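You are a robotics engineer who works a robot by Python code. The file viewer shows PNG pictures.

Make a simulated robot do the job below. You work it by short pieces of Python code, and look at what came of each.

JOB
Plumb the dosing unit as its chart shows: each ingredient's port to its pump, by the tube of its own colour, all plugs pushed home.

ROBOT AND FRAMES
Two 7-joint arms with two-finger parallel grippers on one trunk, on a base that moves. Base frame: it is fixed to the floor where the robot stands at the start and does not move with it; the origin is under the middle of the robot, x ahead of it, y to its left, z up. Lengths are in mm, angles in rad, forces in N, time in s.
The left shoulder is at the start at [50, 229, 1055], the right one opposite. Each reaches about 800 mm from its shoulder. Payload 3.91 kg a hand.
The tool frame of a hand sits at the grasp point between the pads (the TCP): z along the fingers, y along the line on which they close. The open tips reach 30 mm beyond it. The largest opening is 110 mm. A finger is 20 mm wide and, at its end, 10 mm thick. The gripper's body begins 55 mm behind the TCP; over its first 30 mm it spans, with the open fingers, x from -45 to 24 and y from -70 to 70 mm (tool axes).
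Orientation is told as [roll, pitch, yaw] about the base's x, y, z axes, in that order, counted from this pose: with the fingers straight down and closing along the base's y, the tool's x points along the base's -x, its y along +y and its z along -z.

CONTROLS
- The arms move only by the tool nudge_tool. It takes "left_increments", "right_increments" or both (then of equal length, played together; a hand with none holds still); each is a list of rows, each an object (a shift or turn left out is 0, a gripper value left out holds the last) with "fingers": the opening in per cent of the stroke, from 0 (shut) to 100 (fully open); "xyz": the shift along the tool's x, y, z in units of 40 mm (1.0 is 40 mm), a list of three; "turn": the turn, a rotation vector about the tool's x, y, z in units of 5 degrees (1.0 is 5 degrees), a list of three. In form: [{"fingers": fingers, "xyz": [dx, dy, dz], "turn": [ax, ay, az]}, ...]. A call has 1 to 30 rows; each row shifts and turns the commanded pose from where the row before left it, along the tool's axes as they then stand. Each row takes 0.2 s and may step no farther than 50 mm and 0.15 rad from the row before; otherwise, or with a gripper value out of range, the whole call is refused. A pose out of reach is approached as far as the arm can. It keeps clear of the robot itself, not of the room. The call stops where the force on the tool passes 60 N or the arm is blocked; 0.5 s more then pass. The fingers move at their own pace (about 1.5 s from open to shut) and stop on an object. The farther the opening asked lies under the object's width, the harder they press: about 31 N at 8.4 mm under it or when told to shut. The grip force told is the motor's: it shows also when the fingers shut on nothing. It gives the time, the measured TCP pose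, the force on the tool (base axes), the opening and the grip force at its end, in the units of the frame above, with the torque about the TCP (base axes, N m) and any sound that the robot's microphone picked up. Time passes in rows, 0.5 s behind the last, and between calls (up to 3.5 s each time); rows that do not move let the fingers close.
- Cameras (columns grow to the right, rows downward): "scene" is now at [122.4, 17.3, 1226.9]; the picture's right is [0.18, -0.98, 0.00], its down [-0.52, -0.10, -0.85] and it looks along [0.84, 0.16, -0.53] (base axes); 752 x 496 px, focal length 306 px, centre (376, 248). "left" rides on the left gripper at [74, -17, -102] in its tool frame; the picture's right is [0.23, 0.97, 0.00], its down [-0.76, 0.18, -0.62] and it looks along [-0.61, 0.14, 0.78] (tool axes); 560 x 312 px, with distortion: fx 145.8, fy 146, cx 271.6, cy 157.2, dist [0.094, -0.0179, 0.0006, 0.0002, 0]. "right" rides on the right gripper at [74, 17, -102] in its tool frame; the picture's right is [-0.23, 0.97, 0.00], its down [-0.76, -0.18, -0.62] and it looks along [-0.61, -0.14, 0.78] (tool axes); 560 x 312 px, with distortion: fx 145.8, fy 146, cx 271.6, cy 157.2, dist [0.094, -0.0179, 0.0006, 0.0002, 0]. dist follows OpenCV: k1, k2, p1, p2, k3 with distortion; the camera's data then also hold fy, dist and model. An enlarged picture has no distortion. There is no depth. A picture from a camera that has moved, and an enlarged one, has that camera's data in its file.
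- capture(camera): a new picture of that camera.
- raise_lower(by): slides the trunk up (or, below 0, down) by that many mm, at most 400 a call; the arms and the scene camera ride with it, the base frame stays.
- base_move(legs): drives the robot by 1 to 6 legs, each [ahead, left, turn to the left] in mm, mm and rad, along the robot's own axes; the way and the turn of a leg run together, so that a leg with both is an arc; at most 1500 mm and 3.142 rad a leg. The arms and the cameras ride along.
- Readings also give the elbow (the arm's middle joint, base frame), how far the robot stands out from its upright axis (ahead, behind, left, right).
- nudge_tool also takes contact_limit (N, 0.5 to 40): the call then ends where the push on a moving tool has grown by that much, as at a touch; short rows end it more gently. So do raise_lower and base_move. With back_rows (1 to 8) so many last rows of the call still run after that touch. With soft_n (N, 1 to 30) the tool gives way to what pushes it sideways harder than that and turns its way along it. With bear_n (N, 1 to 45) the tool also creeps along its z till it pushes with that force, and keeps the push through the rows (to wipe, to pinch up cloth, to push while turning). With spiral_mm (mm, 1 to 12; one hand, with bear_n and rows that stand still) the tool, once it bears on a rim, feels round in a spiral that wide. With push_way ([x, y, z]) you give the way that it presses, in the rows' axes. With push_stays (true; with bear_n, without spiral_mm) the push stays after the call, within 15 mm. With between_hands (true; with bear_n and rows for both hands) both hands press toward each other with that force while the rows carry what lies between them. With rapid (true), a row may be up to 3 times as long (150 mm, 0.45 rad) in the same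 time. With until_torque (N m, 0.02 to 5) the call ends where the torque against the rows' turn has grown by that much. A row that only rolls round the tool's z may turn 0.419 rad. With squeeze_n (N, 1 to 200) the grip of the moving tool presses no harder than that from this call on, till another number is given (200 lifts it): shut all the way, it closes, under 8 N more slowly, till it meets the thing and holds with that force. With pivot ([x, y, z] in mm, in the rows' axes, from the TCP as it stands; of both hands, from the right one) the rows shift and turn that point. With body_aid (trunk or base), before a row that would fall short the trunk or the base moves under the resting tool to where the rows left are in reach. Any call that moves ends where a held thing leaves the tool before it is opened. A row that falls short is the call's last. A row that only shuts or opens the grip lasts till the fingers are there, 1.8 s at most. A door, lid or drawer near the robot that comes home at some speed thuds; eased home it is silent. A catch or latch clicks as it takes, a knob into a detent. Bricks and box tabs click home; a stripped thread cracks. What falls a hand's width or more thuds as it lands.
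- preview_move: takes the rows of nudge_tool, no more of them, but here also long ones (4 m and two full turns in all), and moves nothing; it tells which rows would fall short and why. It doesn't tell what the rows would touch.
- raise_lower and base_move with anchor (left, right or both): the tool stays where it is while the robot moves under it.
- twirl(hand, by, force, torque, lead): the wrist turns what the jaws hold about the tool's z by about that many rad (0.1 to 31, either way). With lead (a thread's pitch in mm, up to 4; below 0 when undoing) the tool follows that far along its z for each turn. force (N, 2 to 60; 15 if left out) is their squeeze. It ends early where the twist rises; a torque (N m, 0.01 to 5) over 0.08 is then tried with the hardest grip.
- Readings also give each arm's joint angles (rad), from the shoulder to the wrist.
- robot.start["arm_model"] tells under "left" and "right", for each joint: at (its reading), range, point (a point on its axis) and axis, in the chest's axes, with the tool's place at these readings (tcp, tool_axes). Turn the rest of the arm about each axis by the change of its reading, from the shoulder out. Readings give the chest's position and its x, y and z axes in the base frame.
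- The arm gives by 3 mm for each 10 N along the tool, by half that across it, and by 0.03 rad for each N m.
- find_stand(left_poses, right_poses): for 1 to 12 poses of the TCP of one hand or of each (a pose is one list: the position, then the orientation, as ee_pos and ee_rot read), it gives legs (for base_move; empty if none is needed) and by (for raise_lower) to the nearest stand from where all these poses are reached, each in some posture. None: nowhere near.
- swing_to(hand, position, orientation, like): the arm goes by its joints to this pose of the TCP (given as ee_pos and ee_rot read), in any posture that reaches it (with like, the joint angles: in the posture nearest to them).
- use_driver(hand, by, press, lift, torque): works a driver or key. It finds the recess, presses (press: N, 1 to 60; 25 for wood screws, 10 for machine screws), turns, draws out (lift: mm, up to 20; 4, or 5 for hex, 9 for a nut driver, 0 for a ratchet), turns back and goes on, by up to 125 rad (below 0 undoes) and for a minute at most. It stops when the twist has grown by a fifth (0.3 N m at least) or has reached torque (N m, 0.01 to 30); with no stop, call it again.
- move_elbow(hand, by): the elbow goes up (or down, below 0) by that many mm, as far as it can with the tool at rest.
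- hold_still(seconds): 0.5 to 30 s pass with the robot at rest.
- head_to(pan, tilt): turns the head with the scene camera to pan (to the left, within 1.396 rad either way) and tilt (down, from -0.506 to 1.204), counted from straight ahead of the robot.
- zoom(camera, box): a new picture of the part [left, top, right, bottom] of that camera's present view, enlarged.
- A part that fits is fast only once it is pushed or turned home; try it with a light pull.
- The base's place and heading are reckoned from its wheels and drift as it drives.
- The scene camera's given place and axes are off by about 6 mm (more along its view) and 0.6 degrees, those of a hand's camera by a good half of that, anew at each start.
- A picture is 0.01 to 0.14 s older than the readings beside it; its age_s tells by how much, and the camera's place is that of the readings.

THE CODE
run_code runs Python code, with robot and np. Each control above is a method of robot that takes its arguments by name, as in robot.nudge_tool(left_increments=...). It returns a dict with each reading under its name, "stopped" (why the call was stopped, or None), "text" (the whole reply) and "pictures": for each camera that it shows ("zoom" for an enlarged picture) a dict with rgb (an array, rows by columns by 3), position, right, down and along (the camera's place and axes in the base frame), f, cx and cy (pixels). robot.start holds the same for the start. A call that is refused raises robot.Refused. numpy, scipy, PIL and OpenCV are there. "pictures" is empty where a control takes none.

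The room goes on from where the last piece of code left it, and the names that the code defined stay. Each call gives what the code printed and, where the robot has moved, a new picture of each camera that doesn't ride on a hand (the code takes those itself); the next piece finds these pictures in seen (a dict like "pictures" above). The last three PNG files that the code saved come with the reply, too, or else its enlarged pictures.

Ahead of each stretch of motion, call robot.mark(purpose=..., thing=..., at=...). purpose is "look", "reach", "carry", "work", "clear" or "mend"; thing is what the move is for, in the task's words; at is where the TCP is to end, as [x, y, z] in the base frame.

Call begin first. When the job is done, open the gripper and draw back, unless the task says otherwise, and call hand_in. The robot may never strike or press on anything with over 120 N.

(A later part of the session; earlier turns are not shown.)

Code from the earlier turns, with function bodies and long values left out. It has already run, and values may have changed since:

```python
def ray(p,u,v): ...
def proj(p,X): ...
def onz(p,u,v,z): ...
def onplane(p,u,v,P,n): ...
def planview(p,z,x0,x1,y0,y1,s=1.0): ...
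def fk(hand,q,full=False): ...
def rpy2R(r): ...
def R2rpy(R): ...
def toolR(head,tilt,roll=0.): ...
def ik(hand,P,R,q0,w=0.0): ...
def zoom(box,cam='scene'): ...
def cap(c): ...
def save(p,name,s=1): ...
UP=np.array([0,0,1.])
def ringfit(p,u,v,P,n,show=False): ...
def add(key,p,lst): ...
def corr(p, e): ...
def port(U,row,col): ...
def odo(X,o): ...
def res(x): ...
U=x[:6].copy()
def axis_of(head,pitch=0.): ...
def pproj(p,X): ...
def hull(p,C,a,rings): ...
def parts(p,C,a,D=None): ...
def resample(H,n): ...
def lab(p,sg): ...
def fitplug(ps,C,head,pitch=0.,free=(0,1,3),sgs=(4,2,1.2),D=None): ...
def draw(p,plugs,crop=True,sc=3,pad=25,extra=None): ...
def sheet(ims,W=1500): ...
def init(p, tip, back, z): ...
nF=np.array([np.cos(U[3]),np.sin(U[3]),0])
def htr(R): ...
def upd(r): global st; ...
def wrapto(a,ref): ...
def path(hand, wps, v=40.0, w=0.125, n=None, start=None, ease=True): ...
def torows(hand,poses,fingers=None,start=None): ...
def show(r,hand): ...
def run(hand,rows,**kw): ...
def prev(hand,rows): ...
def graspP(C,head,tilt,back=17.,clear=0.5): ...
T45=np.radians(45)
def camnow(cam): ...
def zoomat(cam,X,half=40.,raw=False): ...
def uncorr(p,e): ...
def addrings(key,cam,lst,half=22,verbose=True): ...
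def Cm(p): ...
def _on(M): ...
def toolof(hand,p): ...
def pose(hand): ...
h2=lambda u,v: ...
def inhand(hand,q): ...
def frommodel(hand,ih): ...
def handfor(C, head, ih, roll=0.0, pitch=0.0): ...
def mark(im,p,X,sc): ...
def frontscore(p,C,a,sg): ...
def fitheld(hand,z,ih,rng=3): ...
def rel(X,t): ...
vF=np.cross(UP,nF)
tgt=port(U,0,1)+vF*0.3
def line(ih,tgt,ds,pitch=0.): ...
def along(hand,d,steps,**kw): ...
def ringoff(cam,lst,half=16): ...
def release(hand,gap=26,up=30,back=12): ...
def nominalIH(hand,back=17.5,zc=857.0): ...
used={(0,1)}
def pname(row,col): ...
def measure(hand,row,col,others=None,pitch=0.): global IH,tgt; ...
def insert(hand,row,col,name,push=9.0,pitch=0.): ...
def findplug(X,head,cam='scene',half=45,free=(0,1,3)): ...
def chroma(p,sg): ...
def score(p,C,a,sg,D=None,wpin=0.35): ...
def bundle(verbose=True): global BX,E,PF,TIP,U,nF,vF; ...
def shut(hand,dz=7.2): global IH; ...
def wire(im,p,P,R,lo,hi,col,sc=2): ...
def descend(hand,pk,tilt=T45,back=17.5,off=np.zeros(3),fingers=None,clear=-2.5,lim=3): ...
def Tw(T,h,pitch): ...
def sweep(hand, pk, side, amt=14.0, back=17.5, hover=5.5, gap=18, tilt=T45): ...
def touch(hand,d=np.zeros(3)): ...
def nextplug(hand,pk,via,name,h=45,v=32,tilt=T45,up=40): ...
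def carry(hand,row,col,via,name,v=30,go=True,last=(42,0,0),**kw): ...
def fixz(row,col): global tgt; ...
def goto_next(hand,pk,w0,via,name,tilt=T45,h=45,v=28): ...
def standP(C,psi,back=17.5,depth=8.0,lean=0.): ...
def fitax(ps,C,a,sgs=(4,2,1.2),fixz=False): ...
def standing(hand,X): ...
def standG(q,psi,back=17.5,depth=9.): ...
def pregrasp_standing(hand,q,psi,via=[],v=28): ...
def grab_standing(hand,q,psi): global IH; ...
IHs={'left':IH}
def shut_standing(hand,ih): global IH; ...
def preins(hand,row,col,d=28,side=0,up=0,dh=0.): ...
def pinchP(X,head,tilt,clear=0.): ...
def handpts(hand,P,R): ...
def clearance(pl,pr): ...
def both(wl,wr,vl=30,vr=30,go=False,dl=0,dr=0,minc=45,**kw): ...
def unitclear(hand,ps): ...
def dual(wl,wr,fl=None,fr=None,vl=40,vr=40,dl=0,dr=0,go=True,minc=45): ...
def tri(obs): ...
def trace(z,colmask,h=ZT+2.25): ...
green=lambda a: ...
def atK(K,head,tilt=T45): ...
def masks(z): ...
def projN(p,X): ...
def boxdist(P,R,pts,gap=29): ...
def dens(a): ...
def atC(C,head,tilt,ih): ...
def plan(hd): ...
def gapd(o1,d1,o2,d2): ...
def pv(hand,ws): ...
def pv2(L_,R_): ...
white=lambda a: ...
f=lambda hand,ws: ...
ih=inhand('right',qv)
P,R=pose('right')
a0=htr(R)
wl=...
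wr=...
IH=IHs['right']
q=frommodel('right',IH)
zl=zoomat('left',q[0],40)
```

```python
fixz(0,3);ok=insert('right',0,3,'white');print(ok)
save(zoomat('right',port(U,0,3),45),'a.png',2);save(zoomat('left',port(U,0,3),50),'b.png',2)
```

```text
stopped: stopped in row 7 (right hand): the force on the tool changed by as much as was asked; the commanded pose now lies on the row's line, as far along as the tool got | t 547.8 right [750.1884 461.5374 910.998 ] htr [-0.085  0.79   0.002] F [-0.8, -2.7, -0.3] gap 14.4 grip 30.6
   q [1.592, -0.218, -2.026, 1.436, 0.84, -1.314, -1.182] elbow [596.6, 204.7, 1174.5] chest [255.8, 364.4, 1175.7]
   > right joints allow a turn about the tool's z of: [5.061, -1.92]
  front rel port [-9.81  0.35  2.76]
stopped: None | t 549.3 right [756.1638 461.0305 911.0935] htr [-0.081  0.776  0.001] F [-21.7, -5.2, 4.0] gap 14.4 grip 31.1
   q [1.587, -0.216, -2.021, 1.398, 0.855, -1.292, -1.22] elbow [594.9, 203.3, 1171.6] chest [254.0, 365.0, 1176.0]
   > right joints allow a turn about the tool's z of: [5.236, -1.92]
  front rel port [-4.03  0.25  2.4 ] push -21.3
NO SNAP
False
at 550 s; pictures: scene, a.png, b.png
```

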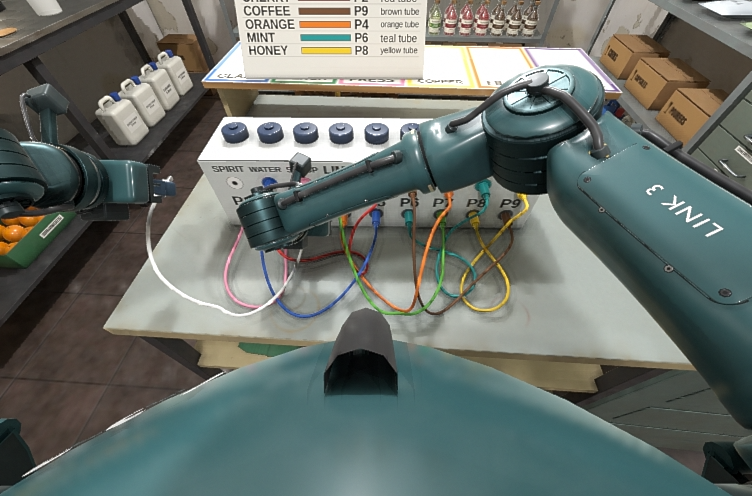

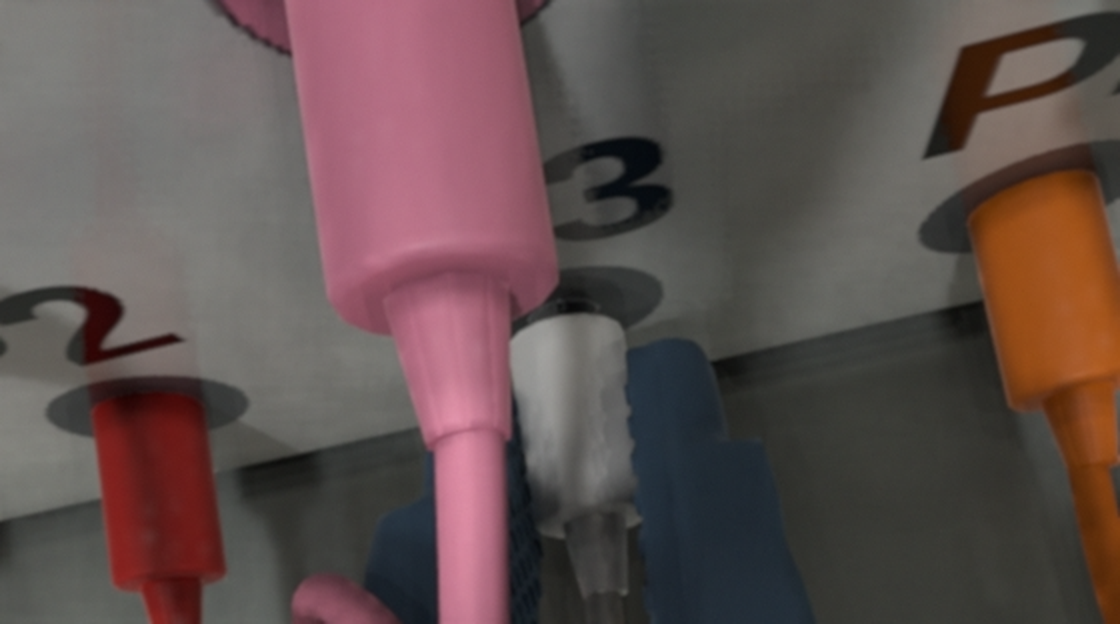

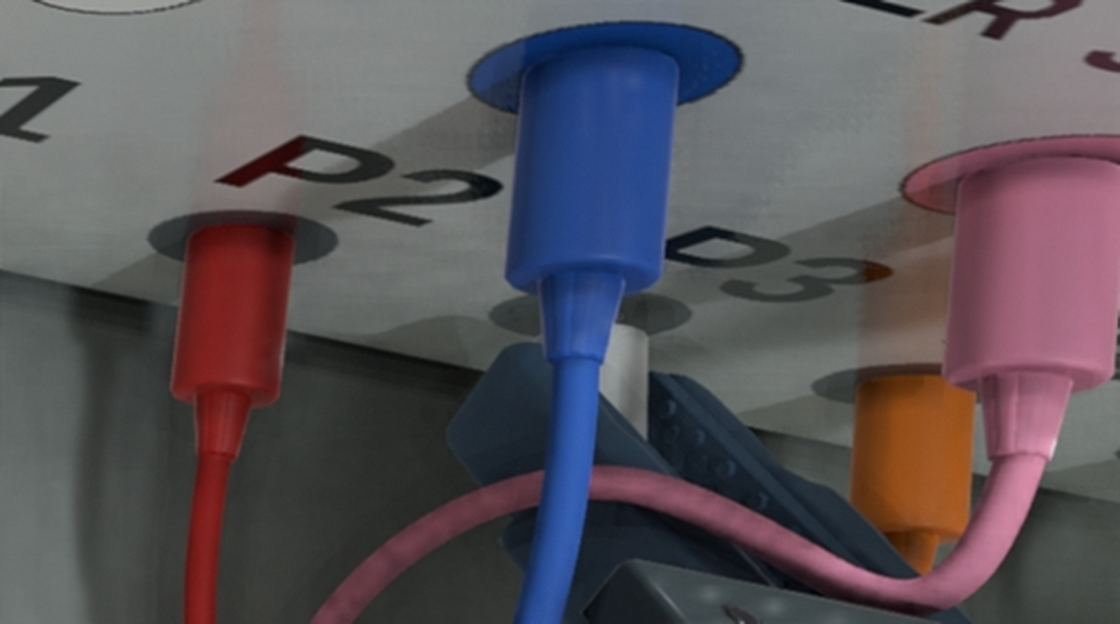

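```python
P,R=pose('right')
rows=torows('right',[(P+nF*d_-vF*s_,R) for d_,s_ in [(1.2,.4),(2.4,.7),(3.6,.7),(4.6,.7)]])
r=run('right',rows,contact_limit=14)
d=rel(frommodel('right',IH)[0],tgt);F=np.array(r['right_wrist_force'])@nF;print(d,F)
if 'snap' in r['text']:
    b=-F*0.46+3.5
    r=along('right',nF,[-b*.4,-b*.75,-b,-b,-b])
    d=rel(frommodel('right',IH)[0],tgt);F=np.array(r['right_wrist_force'])@nF;print('  front rel port',d,'pull',round(F,1))
save(zoomat('right',port(U,0,3),45),'a.png',2);save(zoomat('left',port(U,0,3),50),'b.png',2)
```

```text
stopped: None | t 550.6 right [760.3152 461.9971 909.7079] htr [-0.082  0.779 -0.002] F [-24.1, -6.4, 3.0] gap 14.4 grip 31.4
   q [1.583, -0.216, -2.023, 1.382, 0.857, -1.281, -1.23] elbow [596.0, 200.5, 1170.6] chest [254.2, 364.9, 1176.0]
   > right joints allow a turn about the tool's z of: [5.236, -1.92]
   > heard: snap
[0.06 1.47 1.1 ] -23.572417735831483
stopped: None | t 551.7 right [760.2986 460.1793 908.1499] htr [-0.08   0.795  0.005] F [3.0, -2.1, 1.1] gap 14.4 grip 30.7
   q [1.583, -0.215, -2.028, 1.403, 0.829, -1.293, -1.204] elbow [595.1, 202.0, 1169.2] chest [257.2, 365.6, 1177.6]
   > right joints allow a turn about the tool's z of: [5.236, -1.92]
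  front rel port [ 0.45 -0.19  0.08] pull 3.1
at 552 s; pictures: scene, a.png, b.png
```

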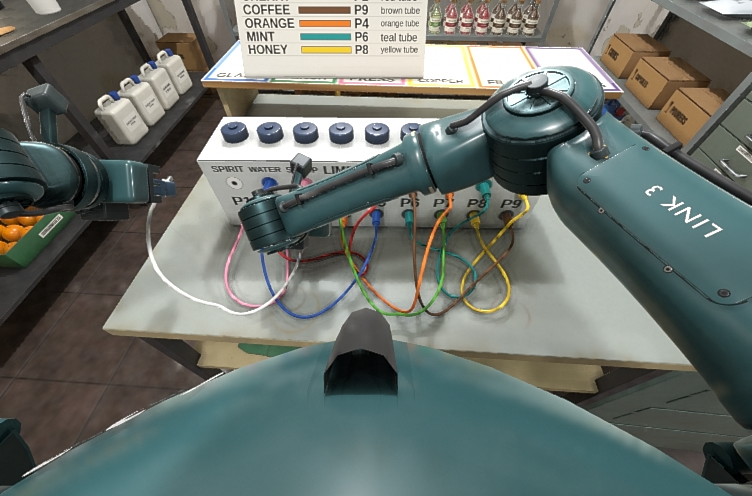

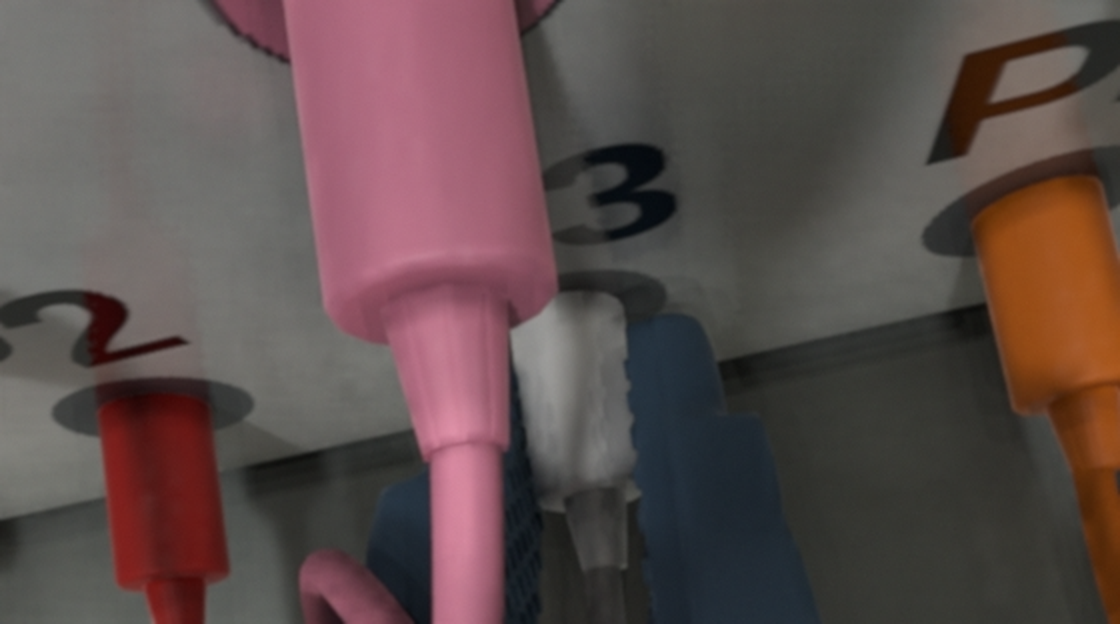

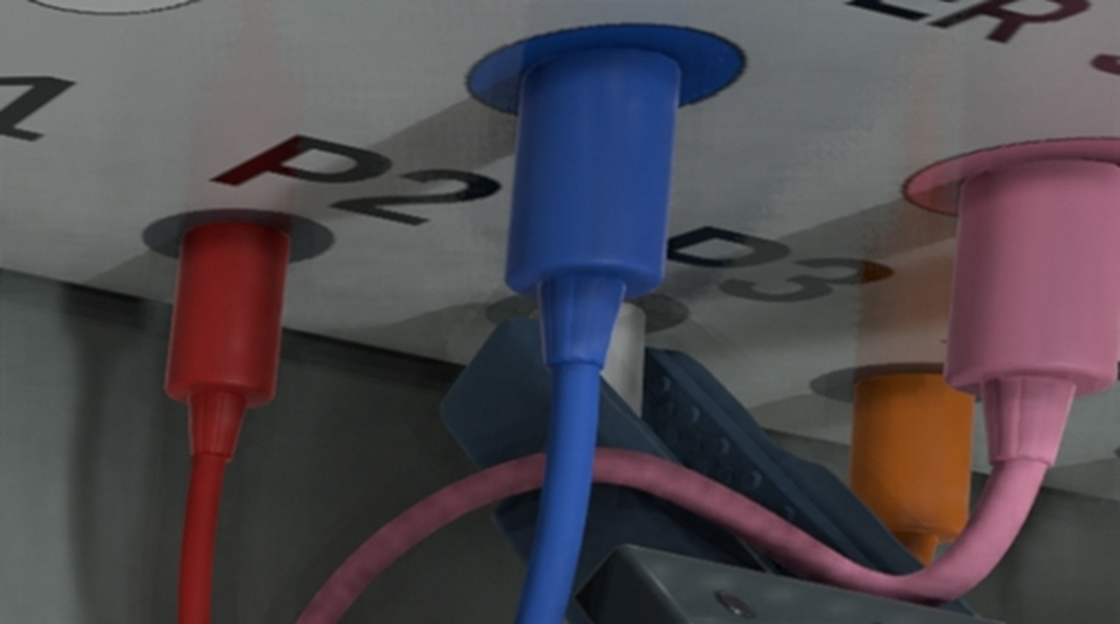

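```python
used.add((0,3))
PR,RR=pose('right');aR=htr(RR)
wr=[(PR-nF*45+UP*42-vF*3,aR),((675,400,1040),(-0.05,T45)),((630,170,1085),(0.0,T45)),((630,40,1085),(0.0,T45))]
wl=[preins('left',1,1,48,30,14),preins('left',1,1,34)]
dual(wl,wr,vl=16,vr=34,dl=5,go=False)
robot.mark(purpose='clear',thing='white plug seated in P3',at=[630.,40.,1085.])
r=run('right',[dict(fingers=23)])
r=dual(wl,wr,vl=16,vr=34,dl=5)
IH=IHs['left'];measure('left',1,1,others=[]);IHs['left']=IH
```

```text
clearance 72 unit L [53, 53, 53, 53, 53, 51, 47, 44, 43, 41, 36, 31, 29, 29, 29, 29, 29, 29, 29] R [8, 32, 49, 60, 68, 76, 86, 95, 102, 109, 114, 118, 119, 118, 116, 114, 112, 111, 110]
19 right hand would fall short: row 13, 14, 15, 16, 17, 18 (row 13: joint 4 at its end (1 is at the shoulder); short by 17.0 mm and 0.0 rad; another posture of the arm reaches the last pose; with body_aid the robot looks for a place from which the rows are in reach)
stopped: None | t 552.3 right [757.7808 461.2349 909.3177] htr [-0.078  0.79   0.004] F [-2.1, -1.3, 0.6] gap 25.5 grip 0.2
   q [1.581, -0.216, -2.025, 1.405, 0.834, -1.293, -1.206] elbow [601.6, 201.1, 1170.9] chest [256.8, 365.6, 1177.6]
   > right joints allow a turn about the tool's z of: [5.236, -1.92]
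clearance 71 unit L [53, 53, 53, 53, 53, 51, 47, 44, 43, 41, 36, 31, 29, 29, 29, 29, 29, 29, 29] R [10, 33, 50, 61, 69, 76, 86, 95, 103, 109, 114, 118, 119, 118, 116, 114, 112, 111, 110]
19 right hand would fall short: row 13, 14, 15, 16, 17, 18 (row 13: joint 4 at its end (1 is at the shoulder); short by 19.0 mm and 0.0 rad; another posture of the arm reaches the last pose; with body_aid the robot looks for a place from which the rows are in reach)
  ring (1, 1) [-0.   -0.43  0.98]
in-hand shift [0.02 0.01] port shift [ 0.28 -0.67  0.47] front rel port [-52.29  75.78  41.73] yaw,pitch -0.001 -0.001
at 552 s; pictures: scene, a.png
```

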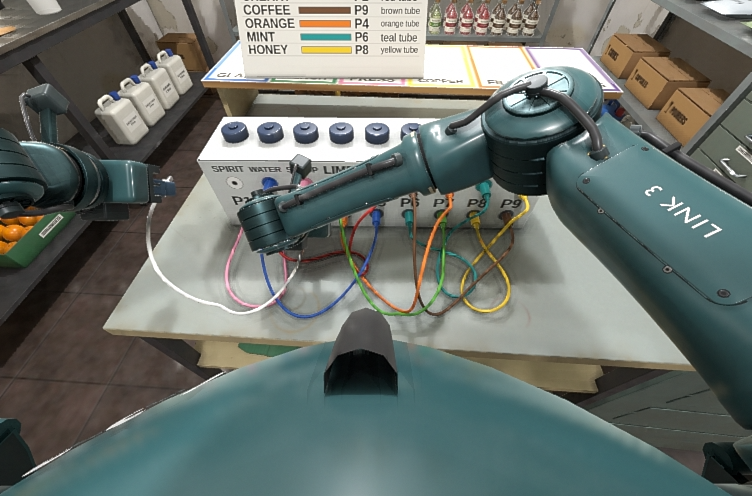

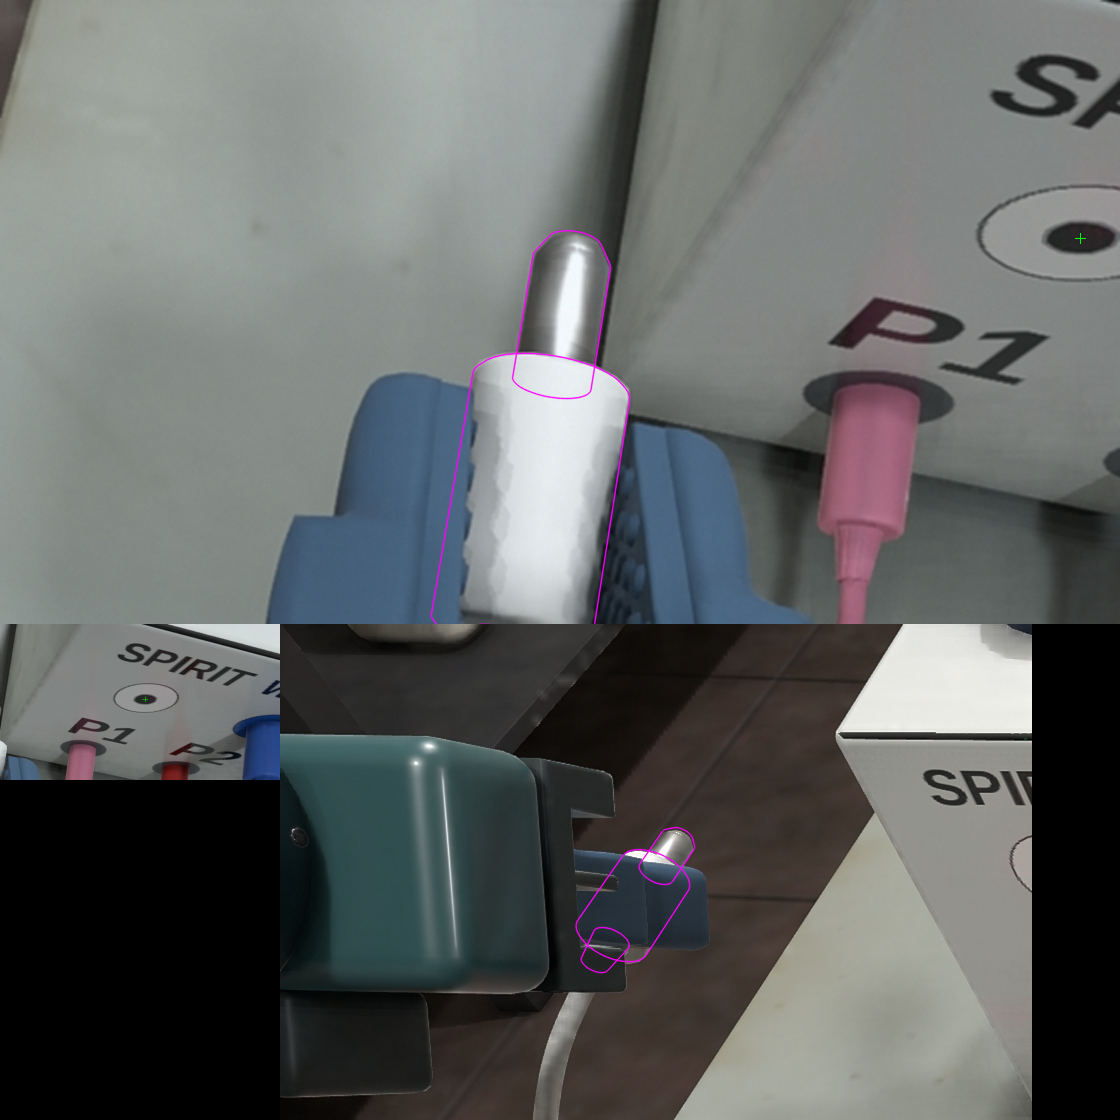

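```python
PR,RR=pose('right');aR=htr(RR)
wr=[(PR-nF*45+UP*42-vF*3,aR),((690,395,1045),(-0.05,T45)),((700,180,1125),(0.0,T45)),((695,20,1125),(0.0,T45))]
robot.mark(purpose='clear',thing='white plug seated in P3',at=[695.,20.,1125.])
r=dual(wl,wr,vl=16,vr=36,dl=5)
if r:
    IH=IHs['left'];measure('left',1,1,others=[]);IHs['left']=IH
```

```text
clearance 71 unit L [53, 53, 53, 53, 53, 51, 47, 44, 43, 41, 36, 31, 29, 29, 29, 29, 29, 29] R [12, 38, 52, 59, 62, 65, 69, 74, 81, 86, 91, 93, 92, 91, 90, 90, 90, 91]
18 every row is in reach
stopped: None | t 556.3 left [737.7018 588.5517 982.5454] htr [-0.074  0.787  0.003] F [0.7, -0.9, -0.3] gap 14.3 grip 31.0
   q [1.658, 1.171, -1.899, 2.283, -2.501, 1.093, 1.382] elbow [469.1, 861.9, 1182.9] chest [257.1, 365.6, 1176.7]
   > left joints allow a turn about the tool's z of: [4.712, -1.745]
   > right joints allow a turn about the tool's z of: [5.236, -0.698]
stopped: None | t 556.3 right [ 696.2693   18.2753 1127.7015] htr [0.008 0.779 0.003] F [0.3, -0.2, -0.3] gap 25.4 grip 0.0
   q [2.056, 1.417, -1.765, 2.222, 1.257, -1.187, -2.321] elbow [340.2, -171.0, 1204.6] chest [257.1, 365.6, 1176.7]
   > left joints allow a turn about the tool's z of: [4.712, -1.745]
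   > right joints allow a turn about the tool's z of: [5.236, -0.698]
  ring (1, 1) [ 0.   -0.62  0.34]
in-hand shift [ 0.03 -0.02] port shift [ 0.12 -0.63  0.13] front rel port [-34.04   0.58  -0.38] yaw,pitch -0.001 -0.003
at 556 s; pictures: scene, a.png
```

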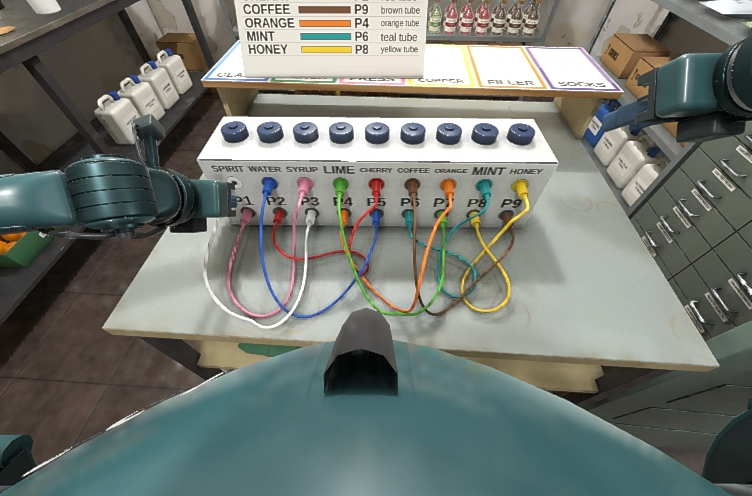

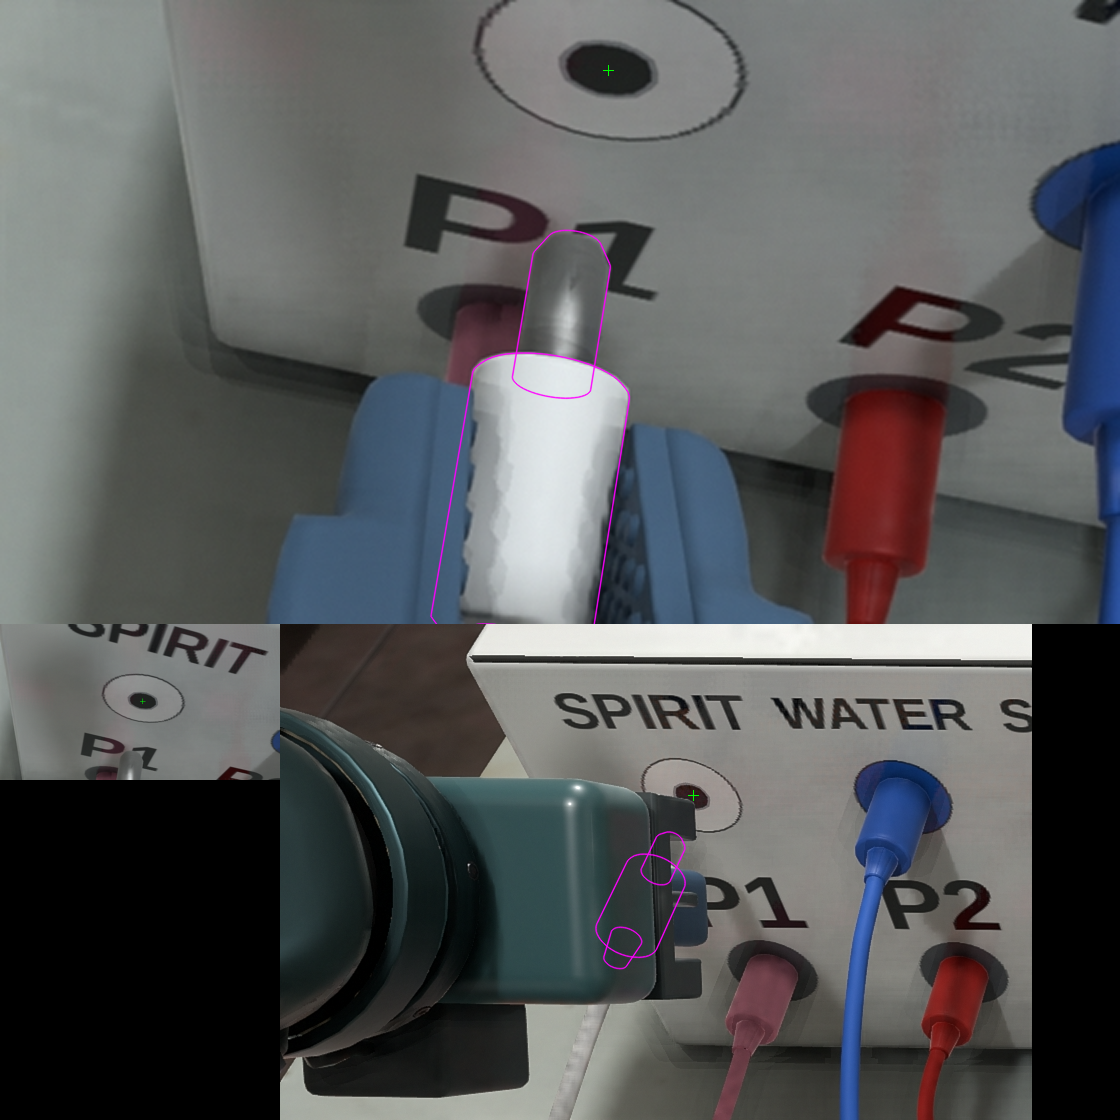

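```python
fixz(1,1);ok=insert('left',1,1,'white');print(ok)
save(zoomat('left',port(U,1,1),45),'a.png',2)
```

```text
stopped: None | t 558.5 left [763.3326 586.2172 983.5838] htr [-0.071  0.79  -0.007] F [-3.0, 0.8, -1.4] gap 14.3 grip 30.4
   q [1.674, 1.114, -1.906, 2.185, -2.464, 1.047, 1.365] elbow [486.6, 851.9, 1186.1] chest [256.9, 366.2, 1178.1]
   > left joints allow a turn about the tool's z of: [4.712, -1.745]
  front rel port [-8.25  0.03  0.84]
stopped: None | t 559.9 left [771.4885 585.6673 983.546 ] htr [-0.069  0.775 -0.004] F [-23.4, 5.8, 3.5] gap 14.3 grip 31.3
   q [1.67, 1.086, -1.895, 2.138, -2.429, 1.04, 1.34] elbow [491.5, 849.2, 1186.4] chest [254.1, 365.4, 1176.9]
   > left joints allow a turn about the tool's z of: [4.712, -1.92]
   > heard: snap
  front rel port [-0.35  0.19  0.35] push -23.8
stopped: None | t 560.9 left [771.6654 585.6762 982.6043] htr [-0.071  0.798 -0.005] F [5.9, -0.1, -0.9] gap 14.3 grip 31.0
   q [1.656, 1.103, -1.888, 2.164, -2.477, 1.042, 1.363] elbow [489.8, 849.9, 1182.9] chest [256.9, 366.4, 1177.0]
   > left joints allow a turn about the tool's z of: [4.712, -1.745]
  front rel port [0.24 0.13 0.12] pull 5.9
True
at 561 s; pictures: scene, a.png
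```

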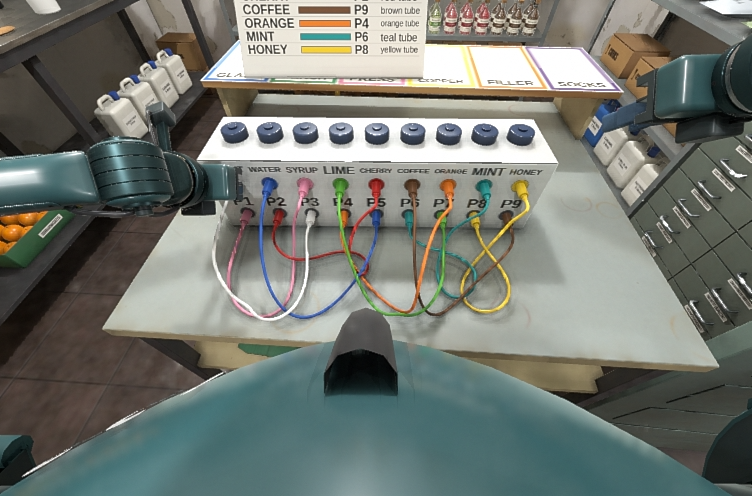

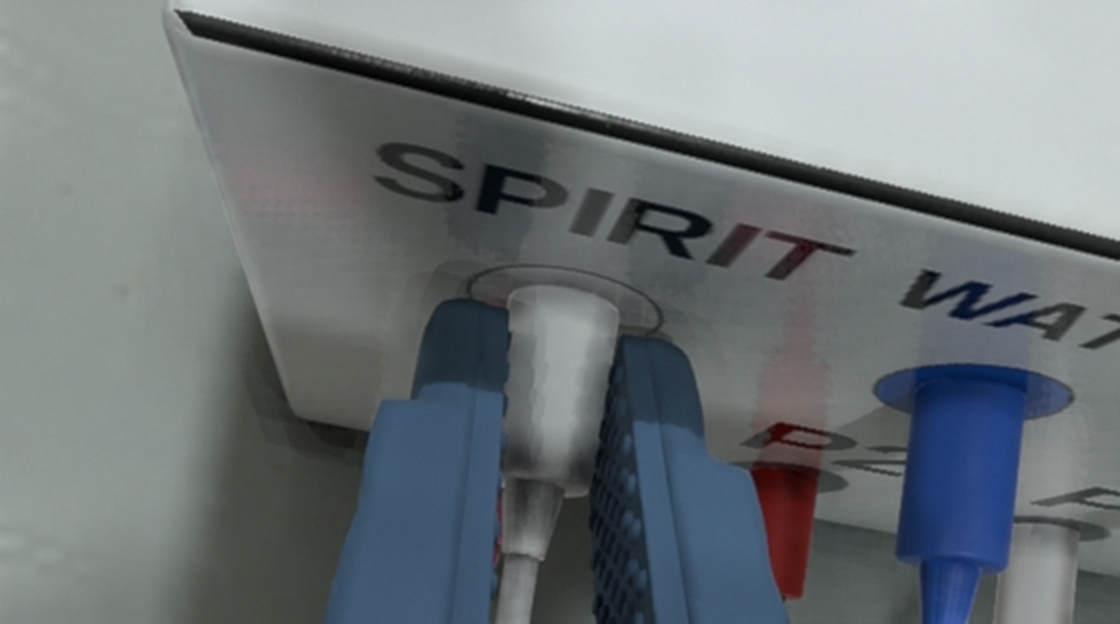

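```python
PL,RL=pose('left');aL=htr(RL)
w=[(PL-nF*25+UP*32,aL),((715,640,1080),(-0.05,T45)),((700,730,1125),(0.0,T45))]
rows=[dict(fingers=26)]+torows('left',path('left',w,v=32),{3:45});p=prev('left',rows)
robot.mark(purpose='clear',thing='white plug seated in SPIRIT',at=[700.,730.,1125.])
if 'every row' in p['text']: r=run('left',rows)
save(zoom([190,130,570,345]),'s.png',2)
ims=[]
for c in (2,5,8):
    X=(port(U,0,c)+port(U,1,c))/2-nF*12;z=zoomat('scene',X,62)
    ims.append(draw(z,[(port(U,r_,k),U[3],0.) for r_ in (0,1) for k in (c-1,c,c+1)],crop=False,sc=1))
    if c==2: raw=[]
    raw.append(z['rgb'])
save(sheet(raw,1510),'a.png');save(sheet(ims,1510),'b.png')
```

```text
11 rows: every row is in reach
stopped: None | t 564.5 left [ 697.9211  730.5586 1124.5225] htr [-0.004  0.781  0.003] F [0.4, 0.4, 0.2] gap 49.2 grip 0.1
   q [1.932, 1.649, -1.597, 2.272, -1.874, 1.237, 0.717] elbow [330.3, 899.6, 1175.7] chest [256.5, 364.9, 1176.0]
   > left joints allow a turn about the tool's z of: [3.665, -2.269]
at 564 s; pictures: scene, s.png, a.png, b.png
```

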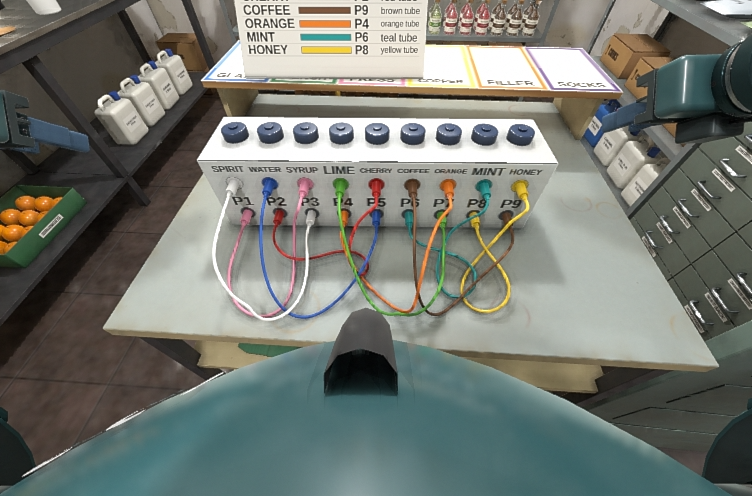

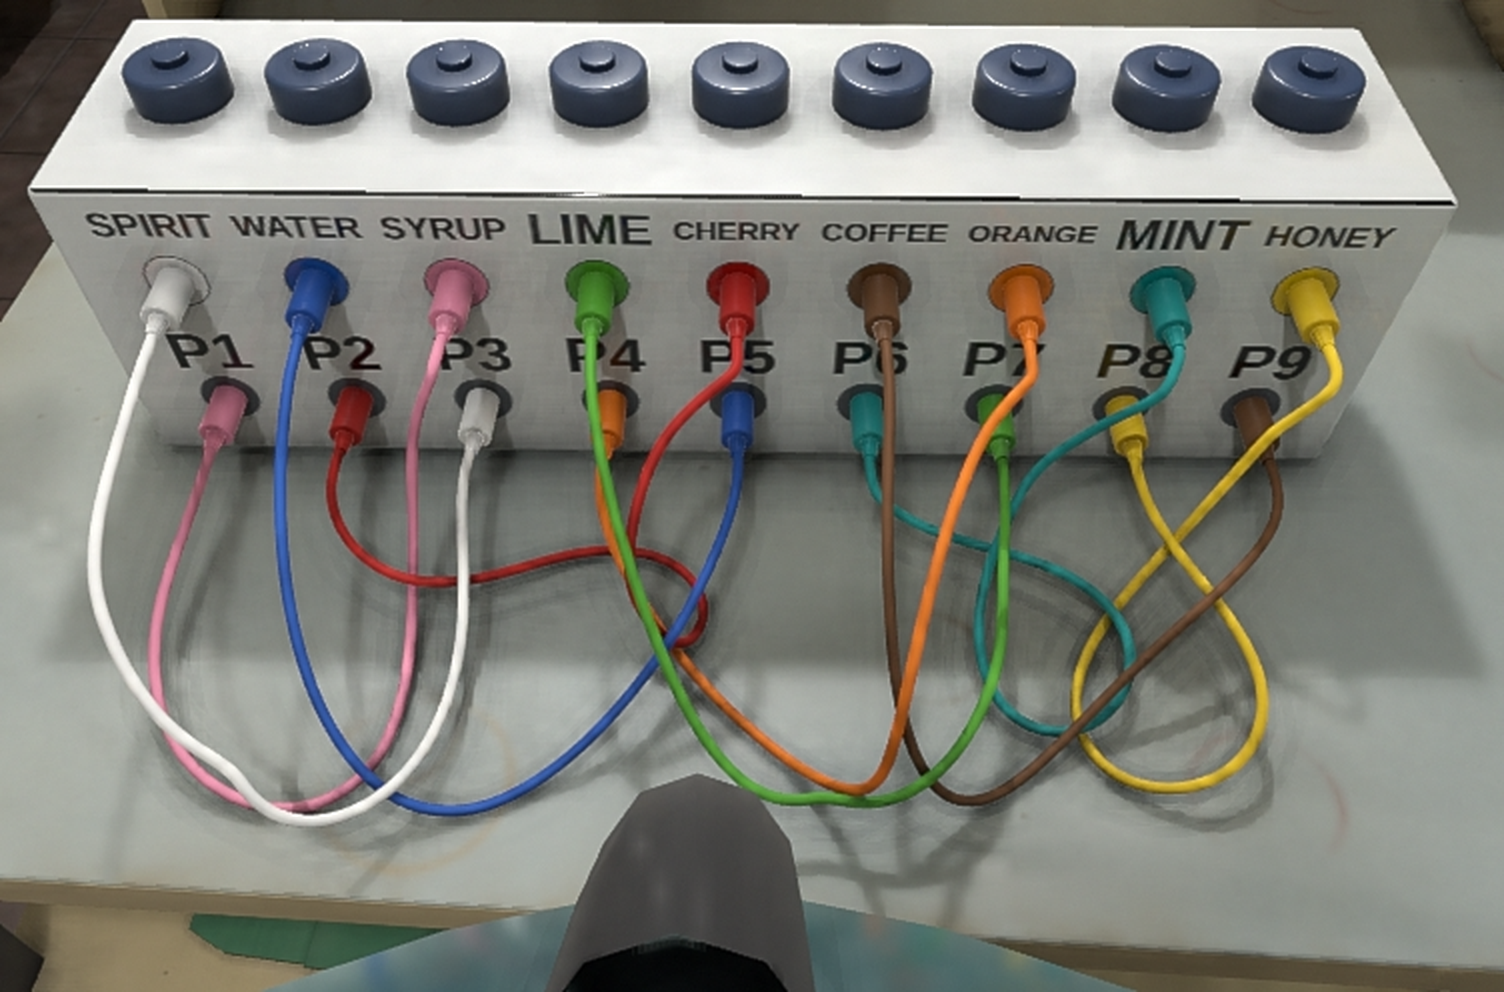

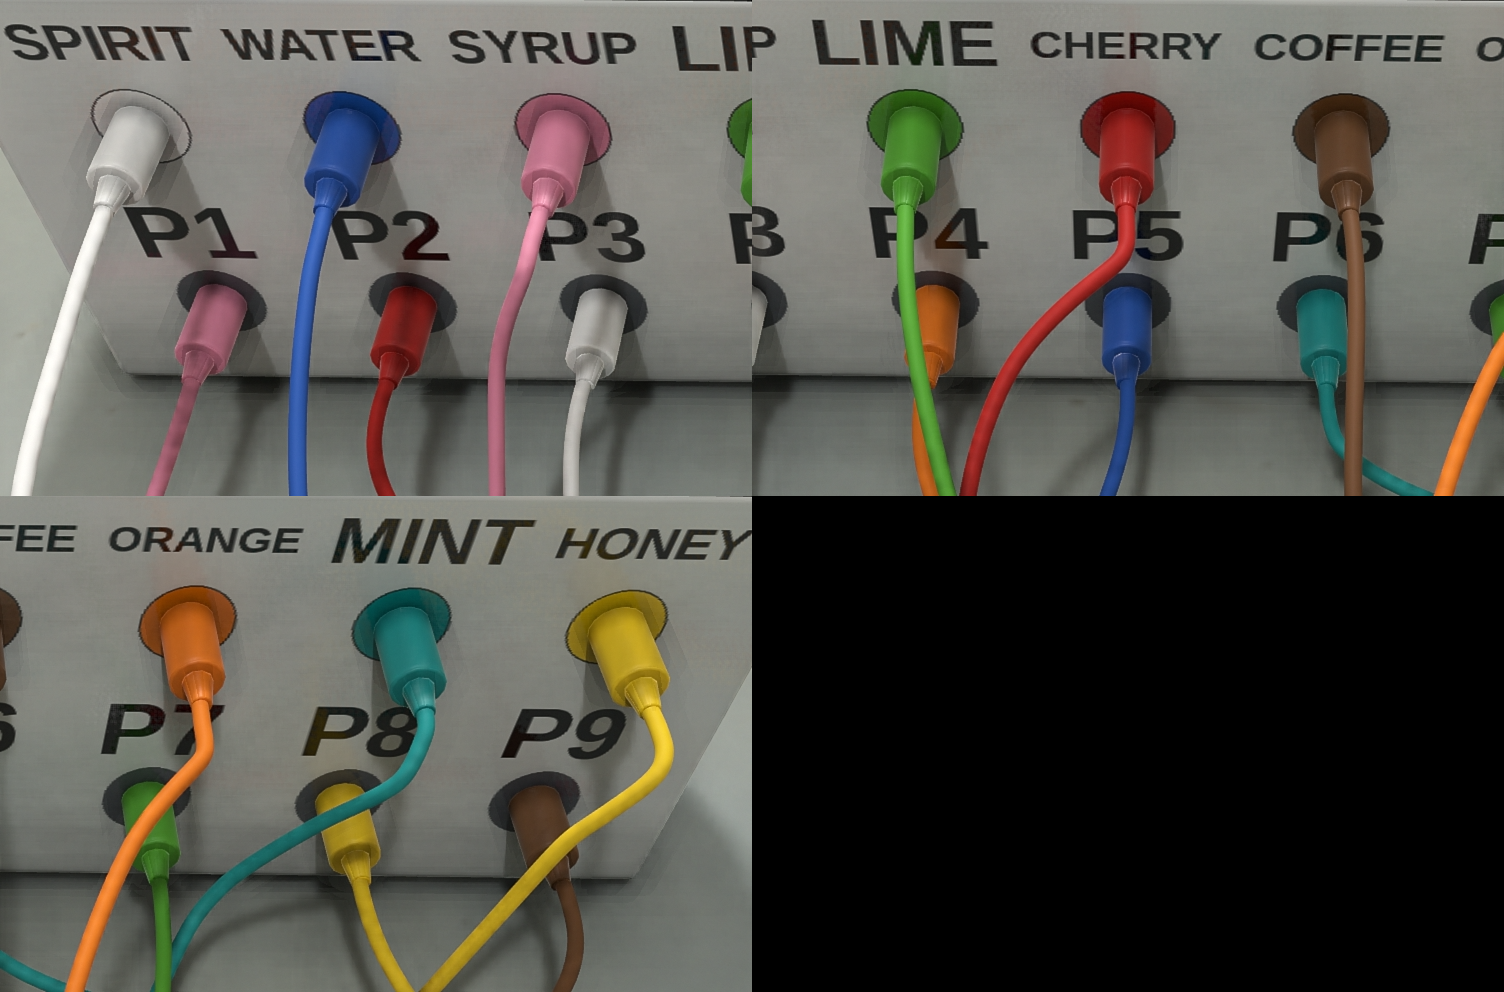

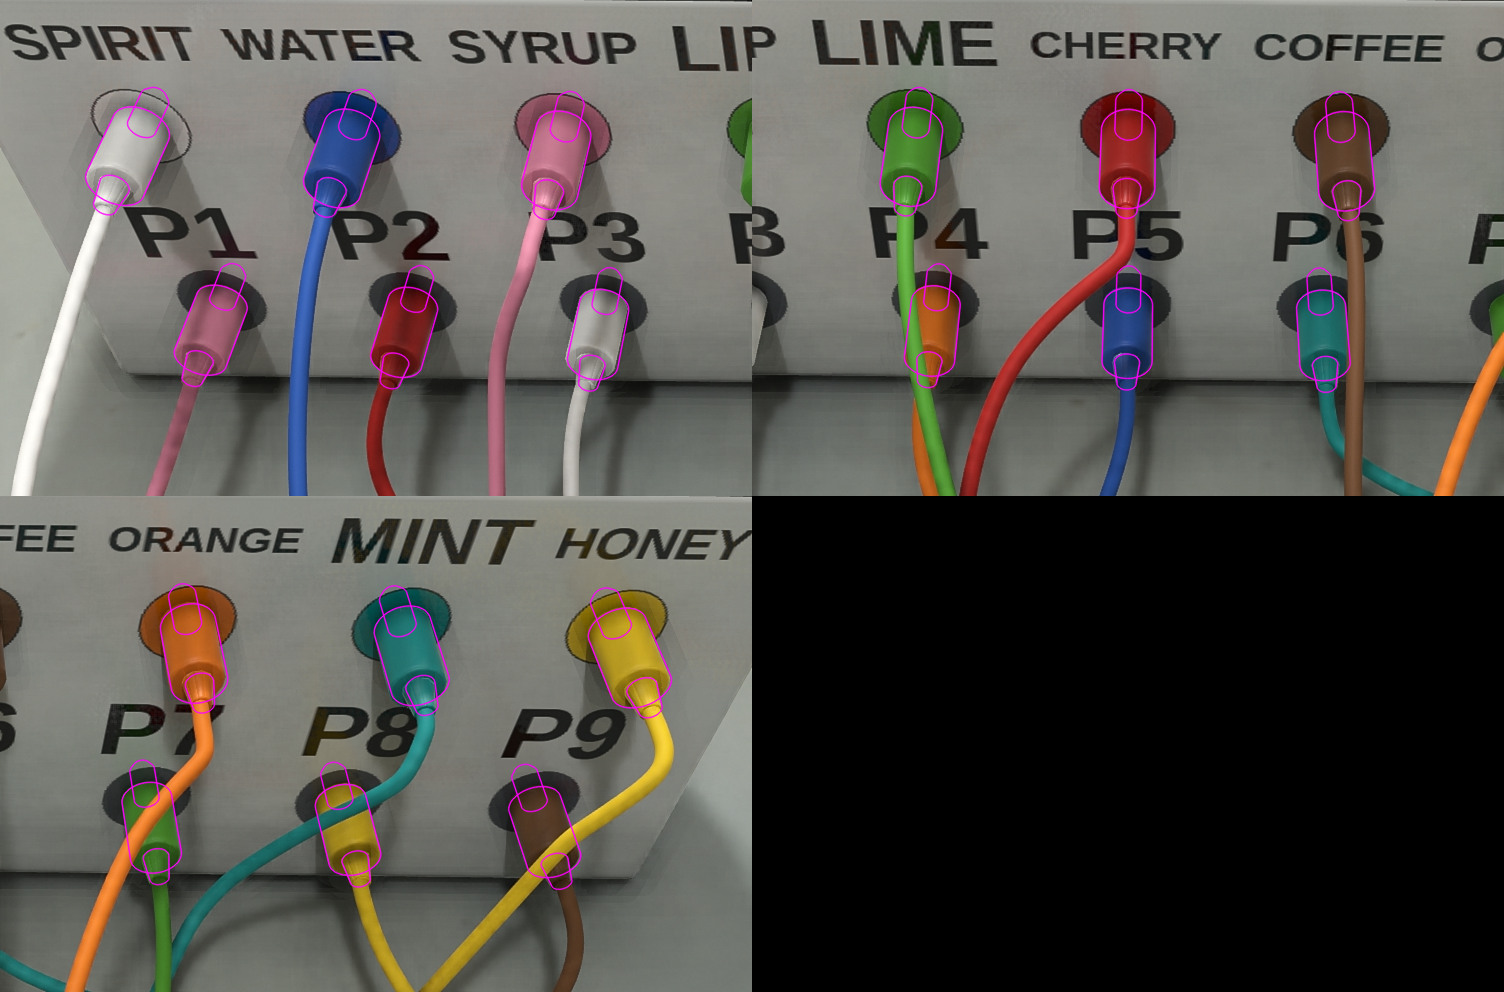

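Request:
hand_in()

```text
Handed in.
```

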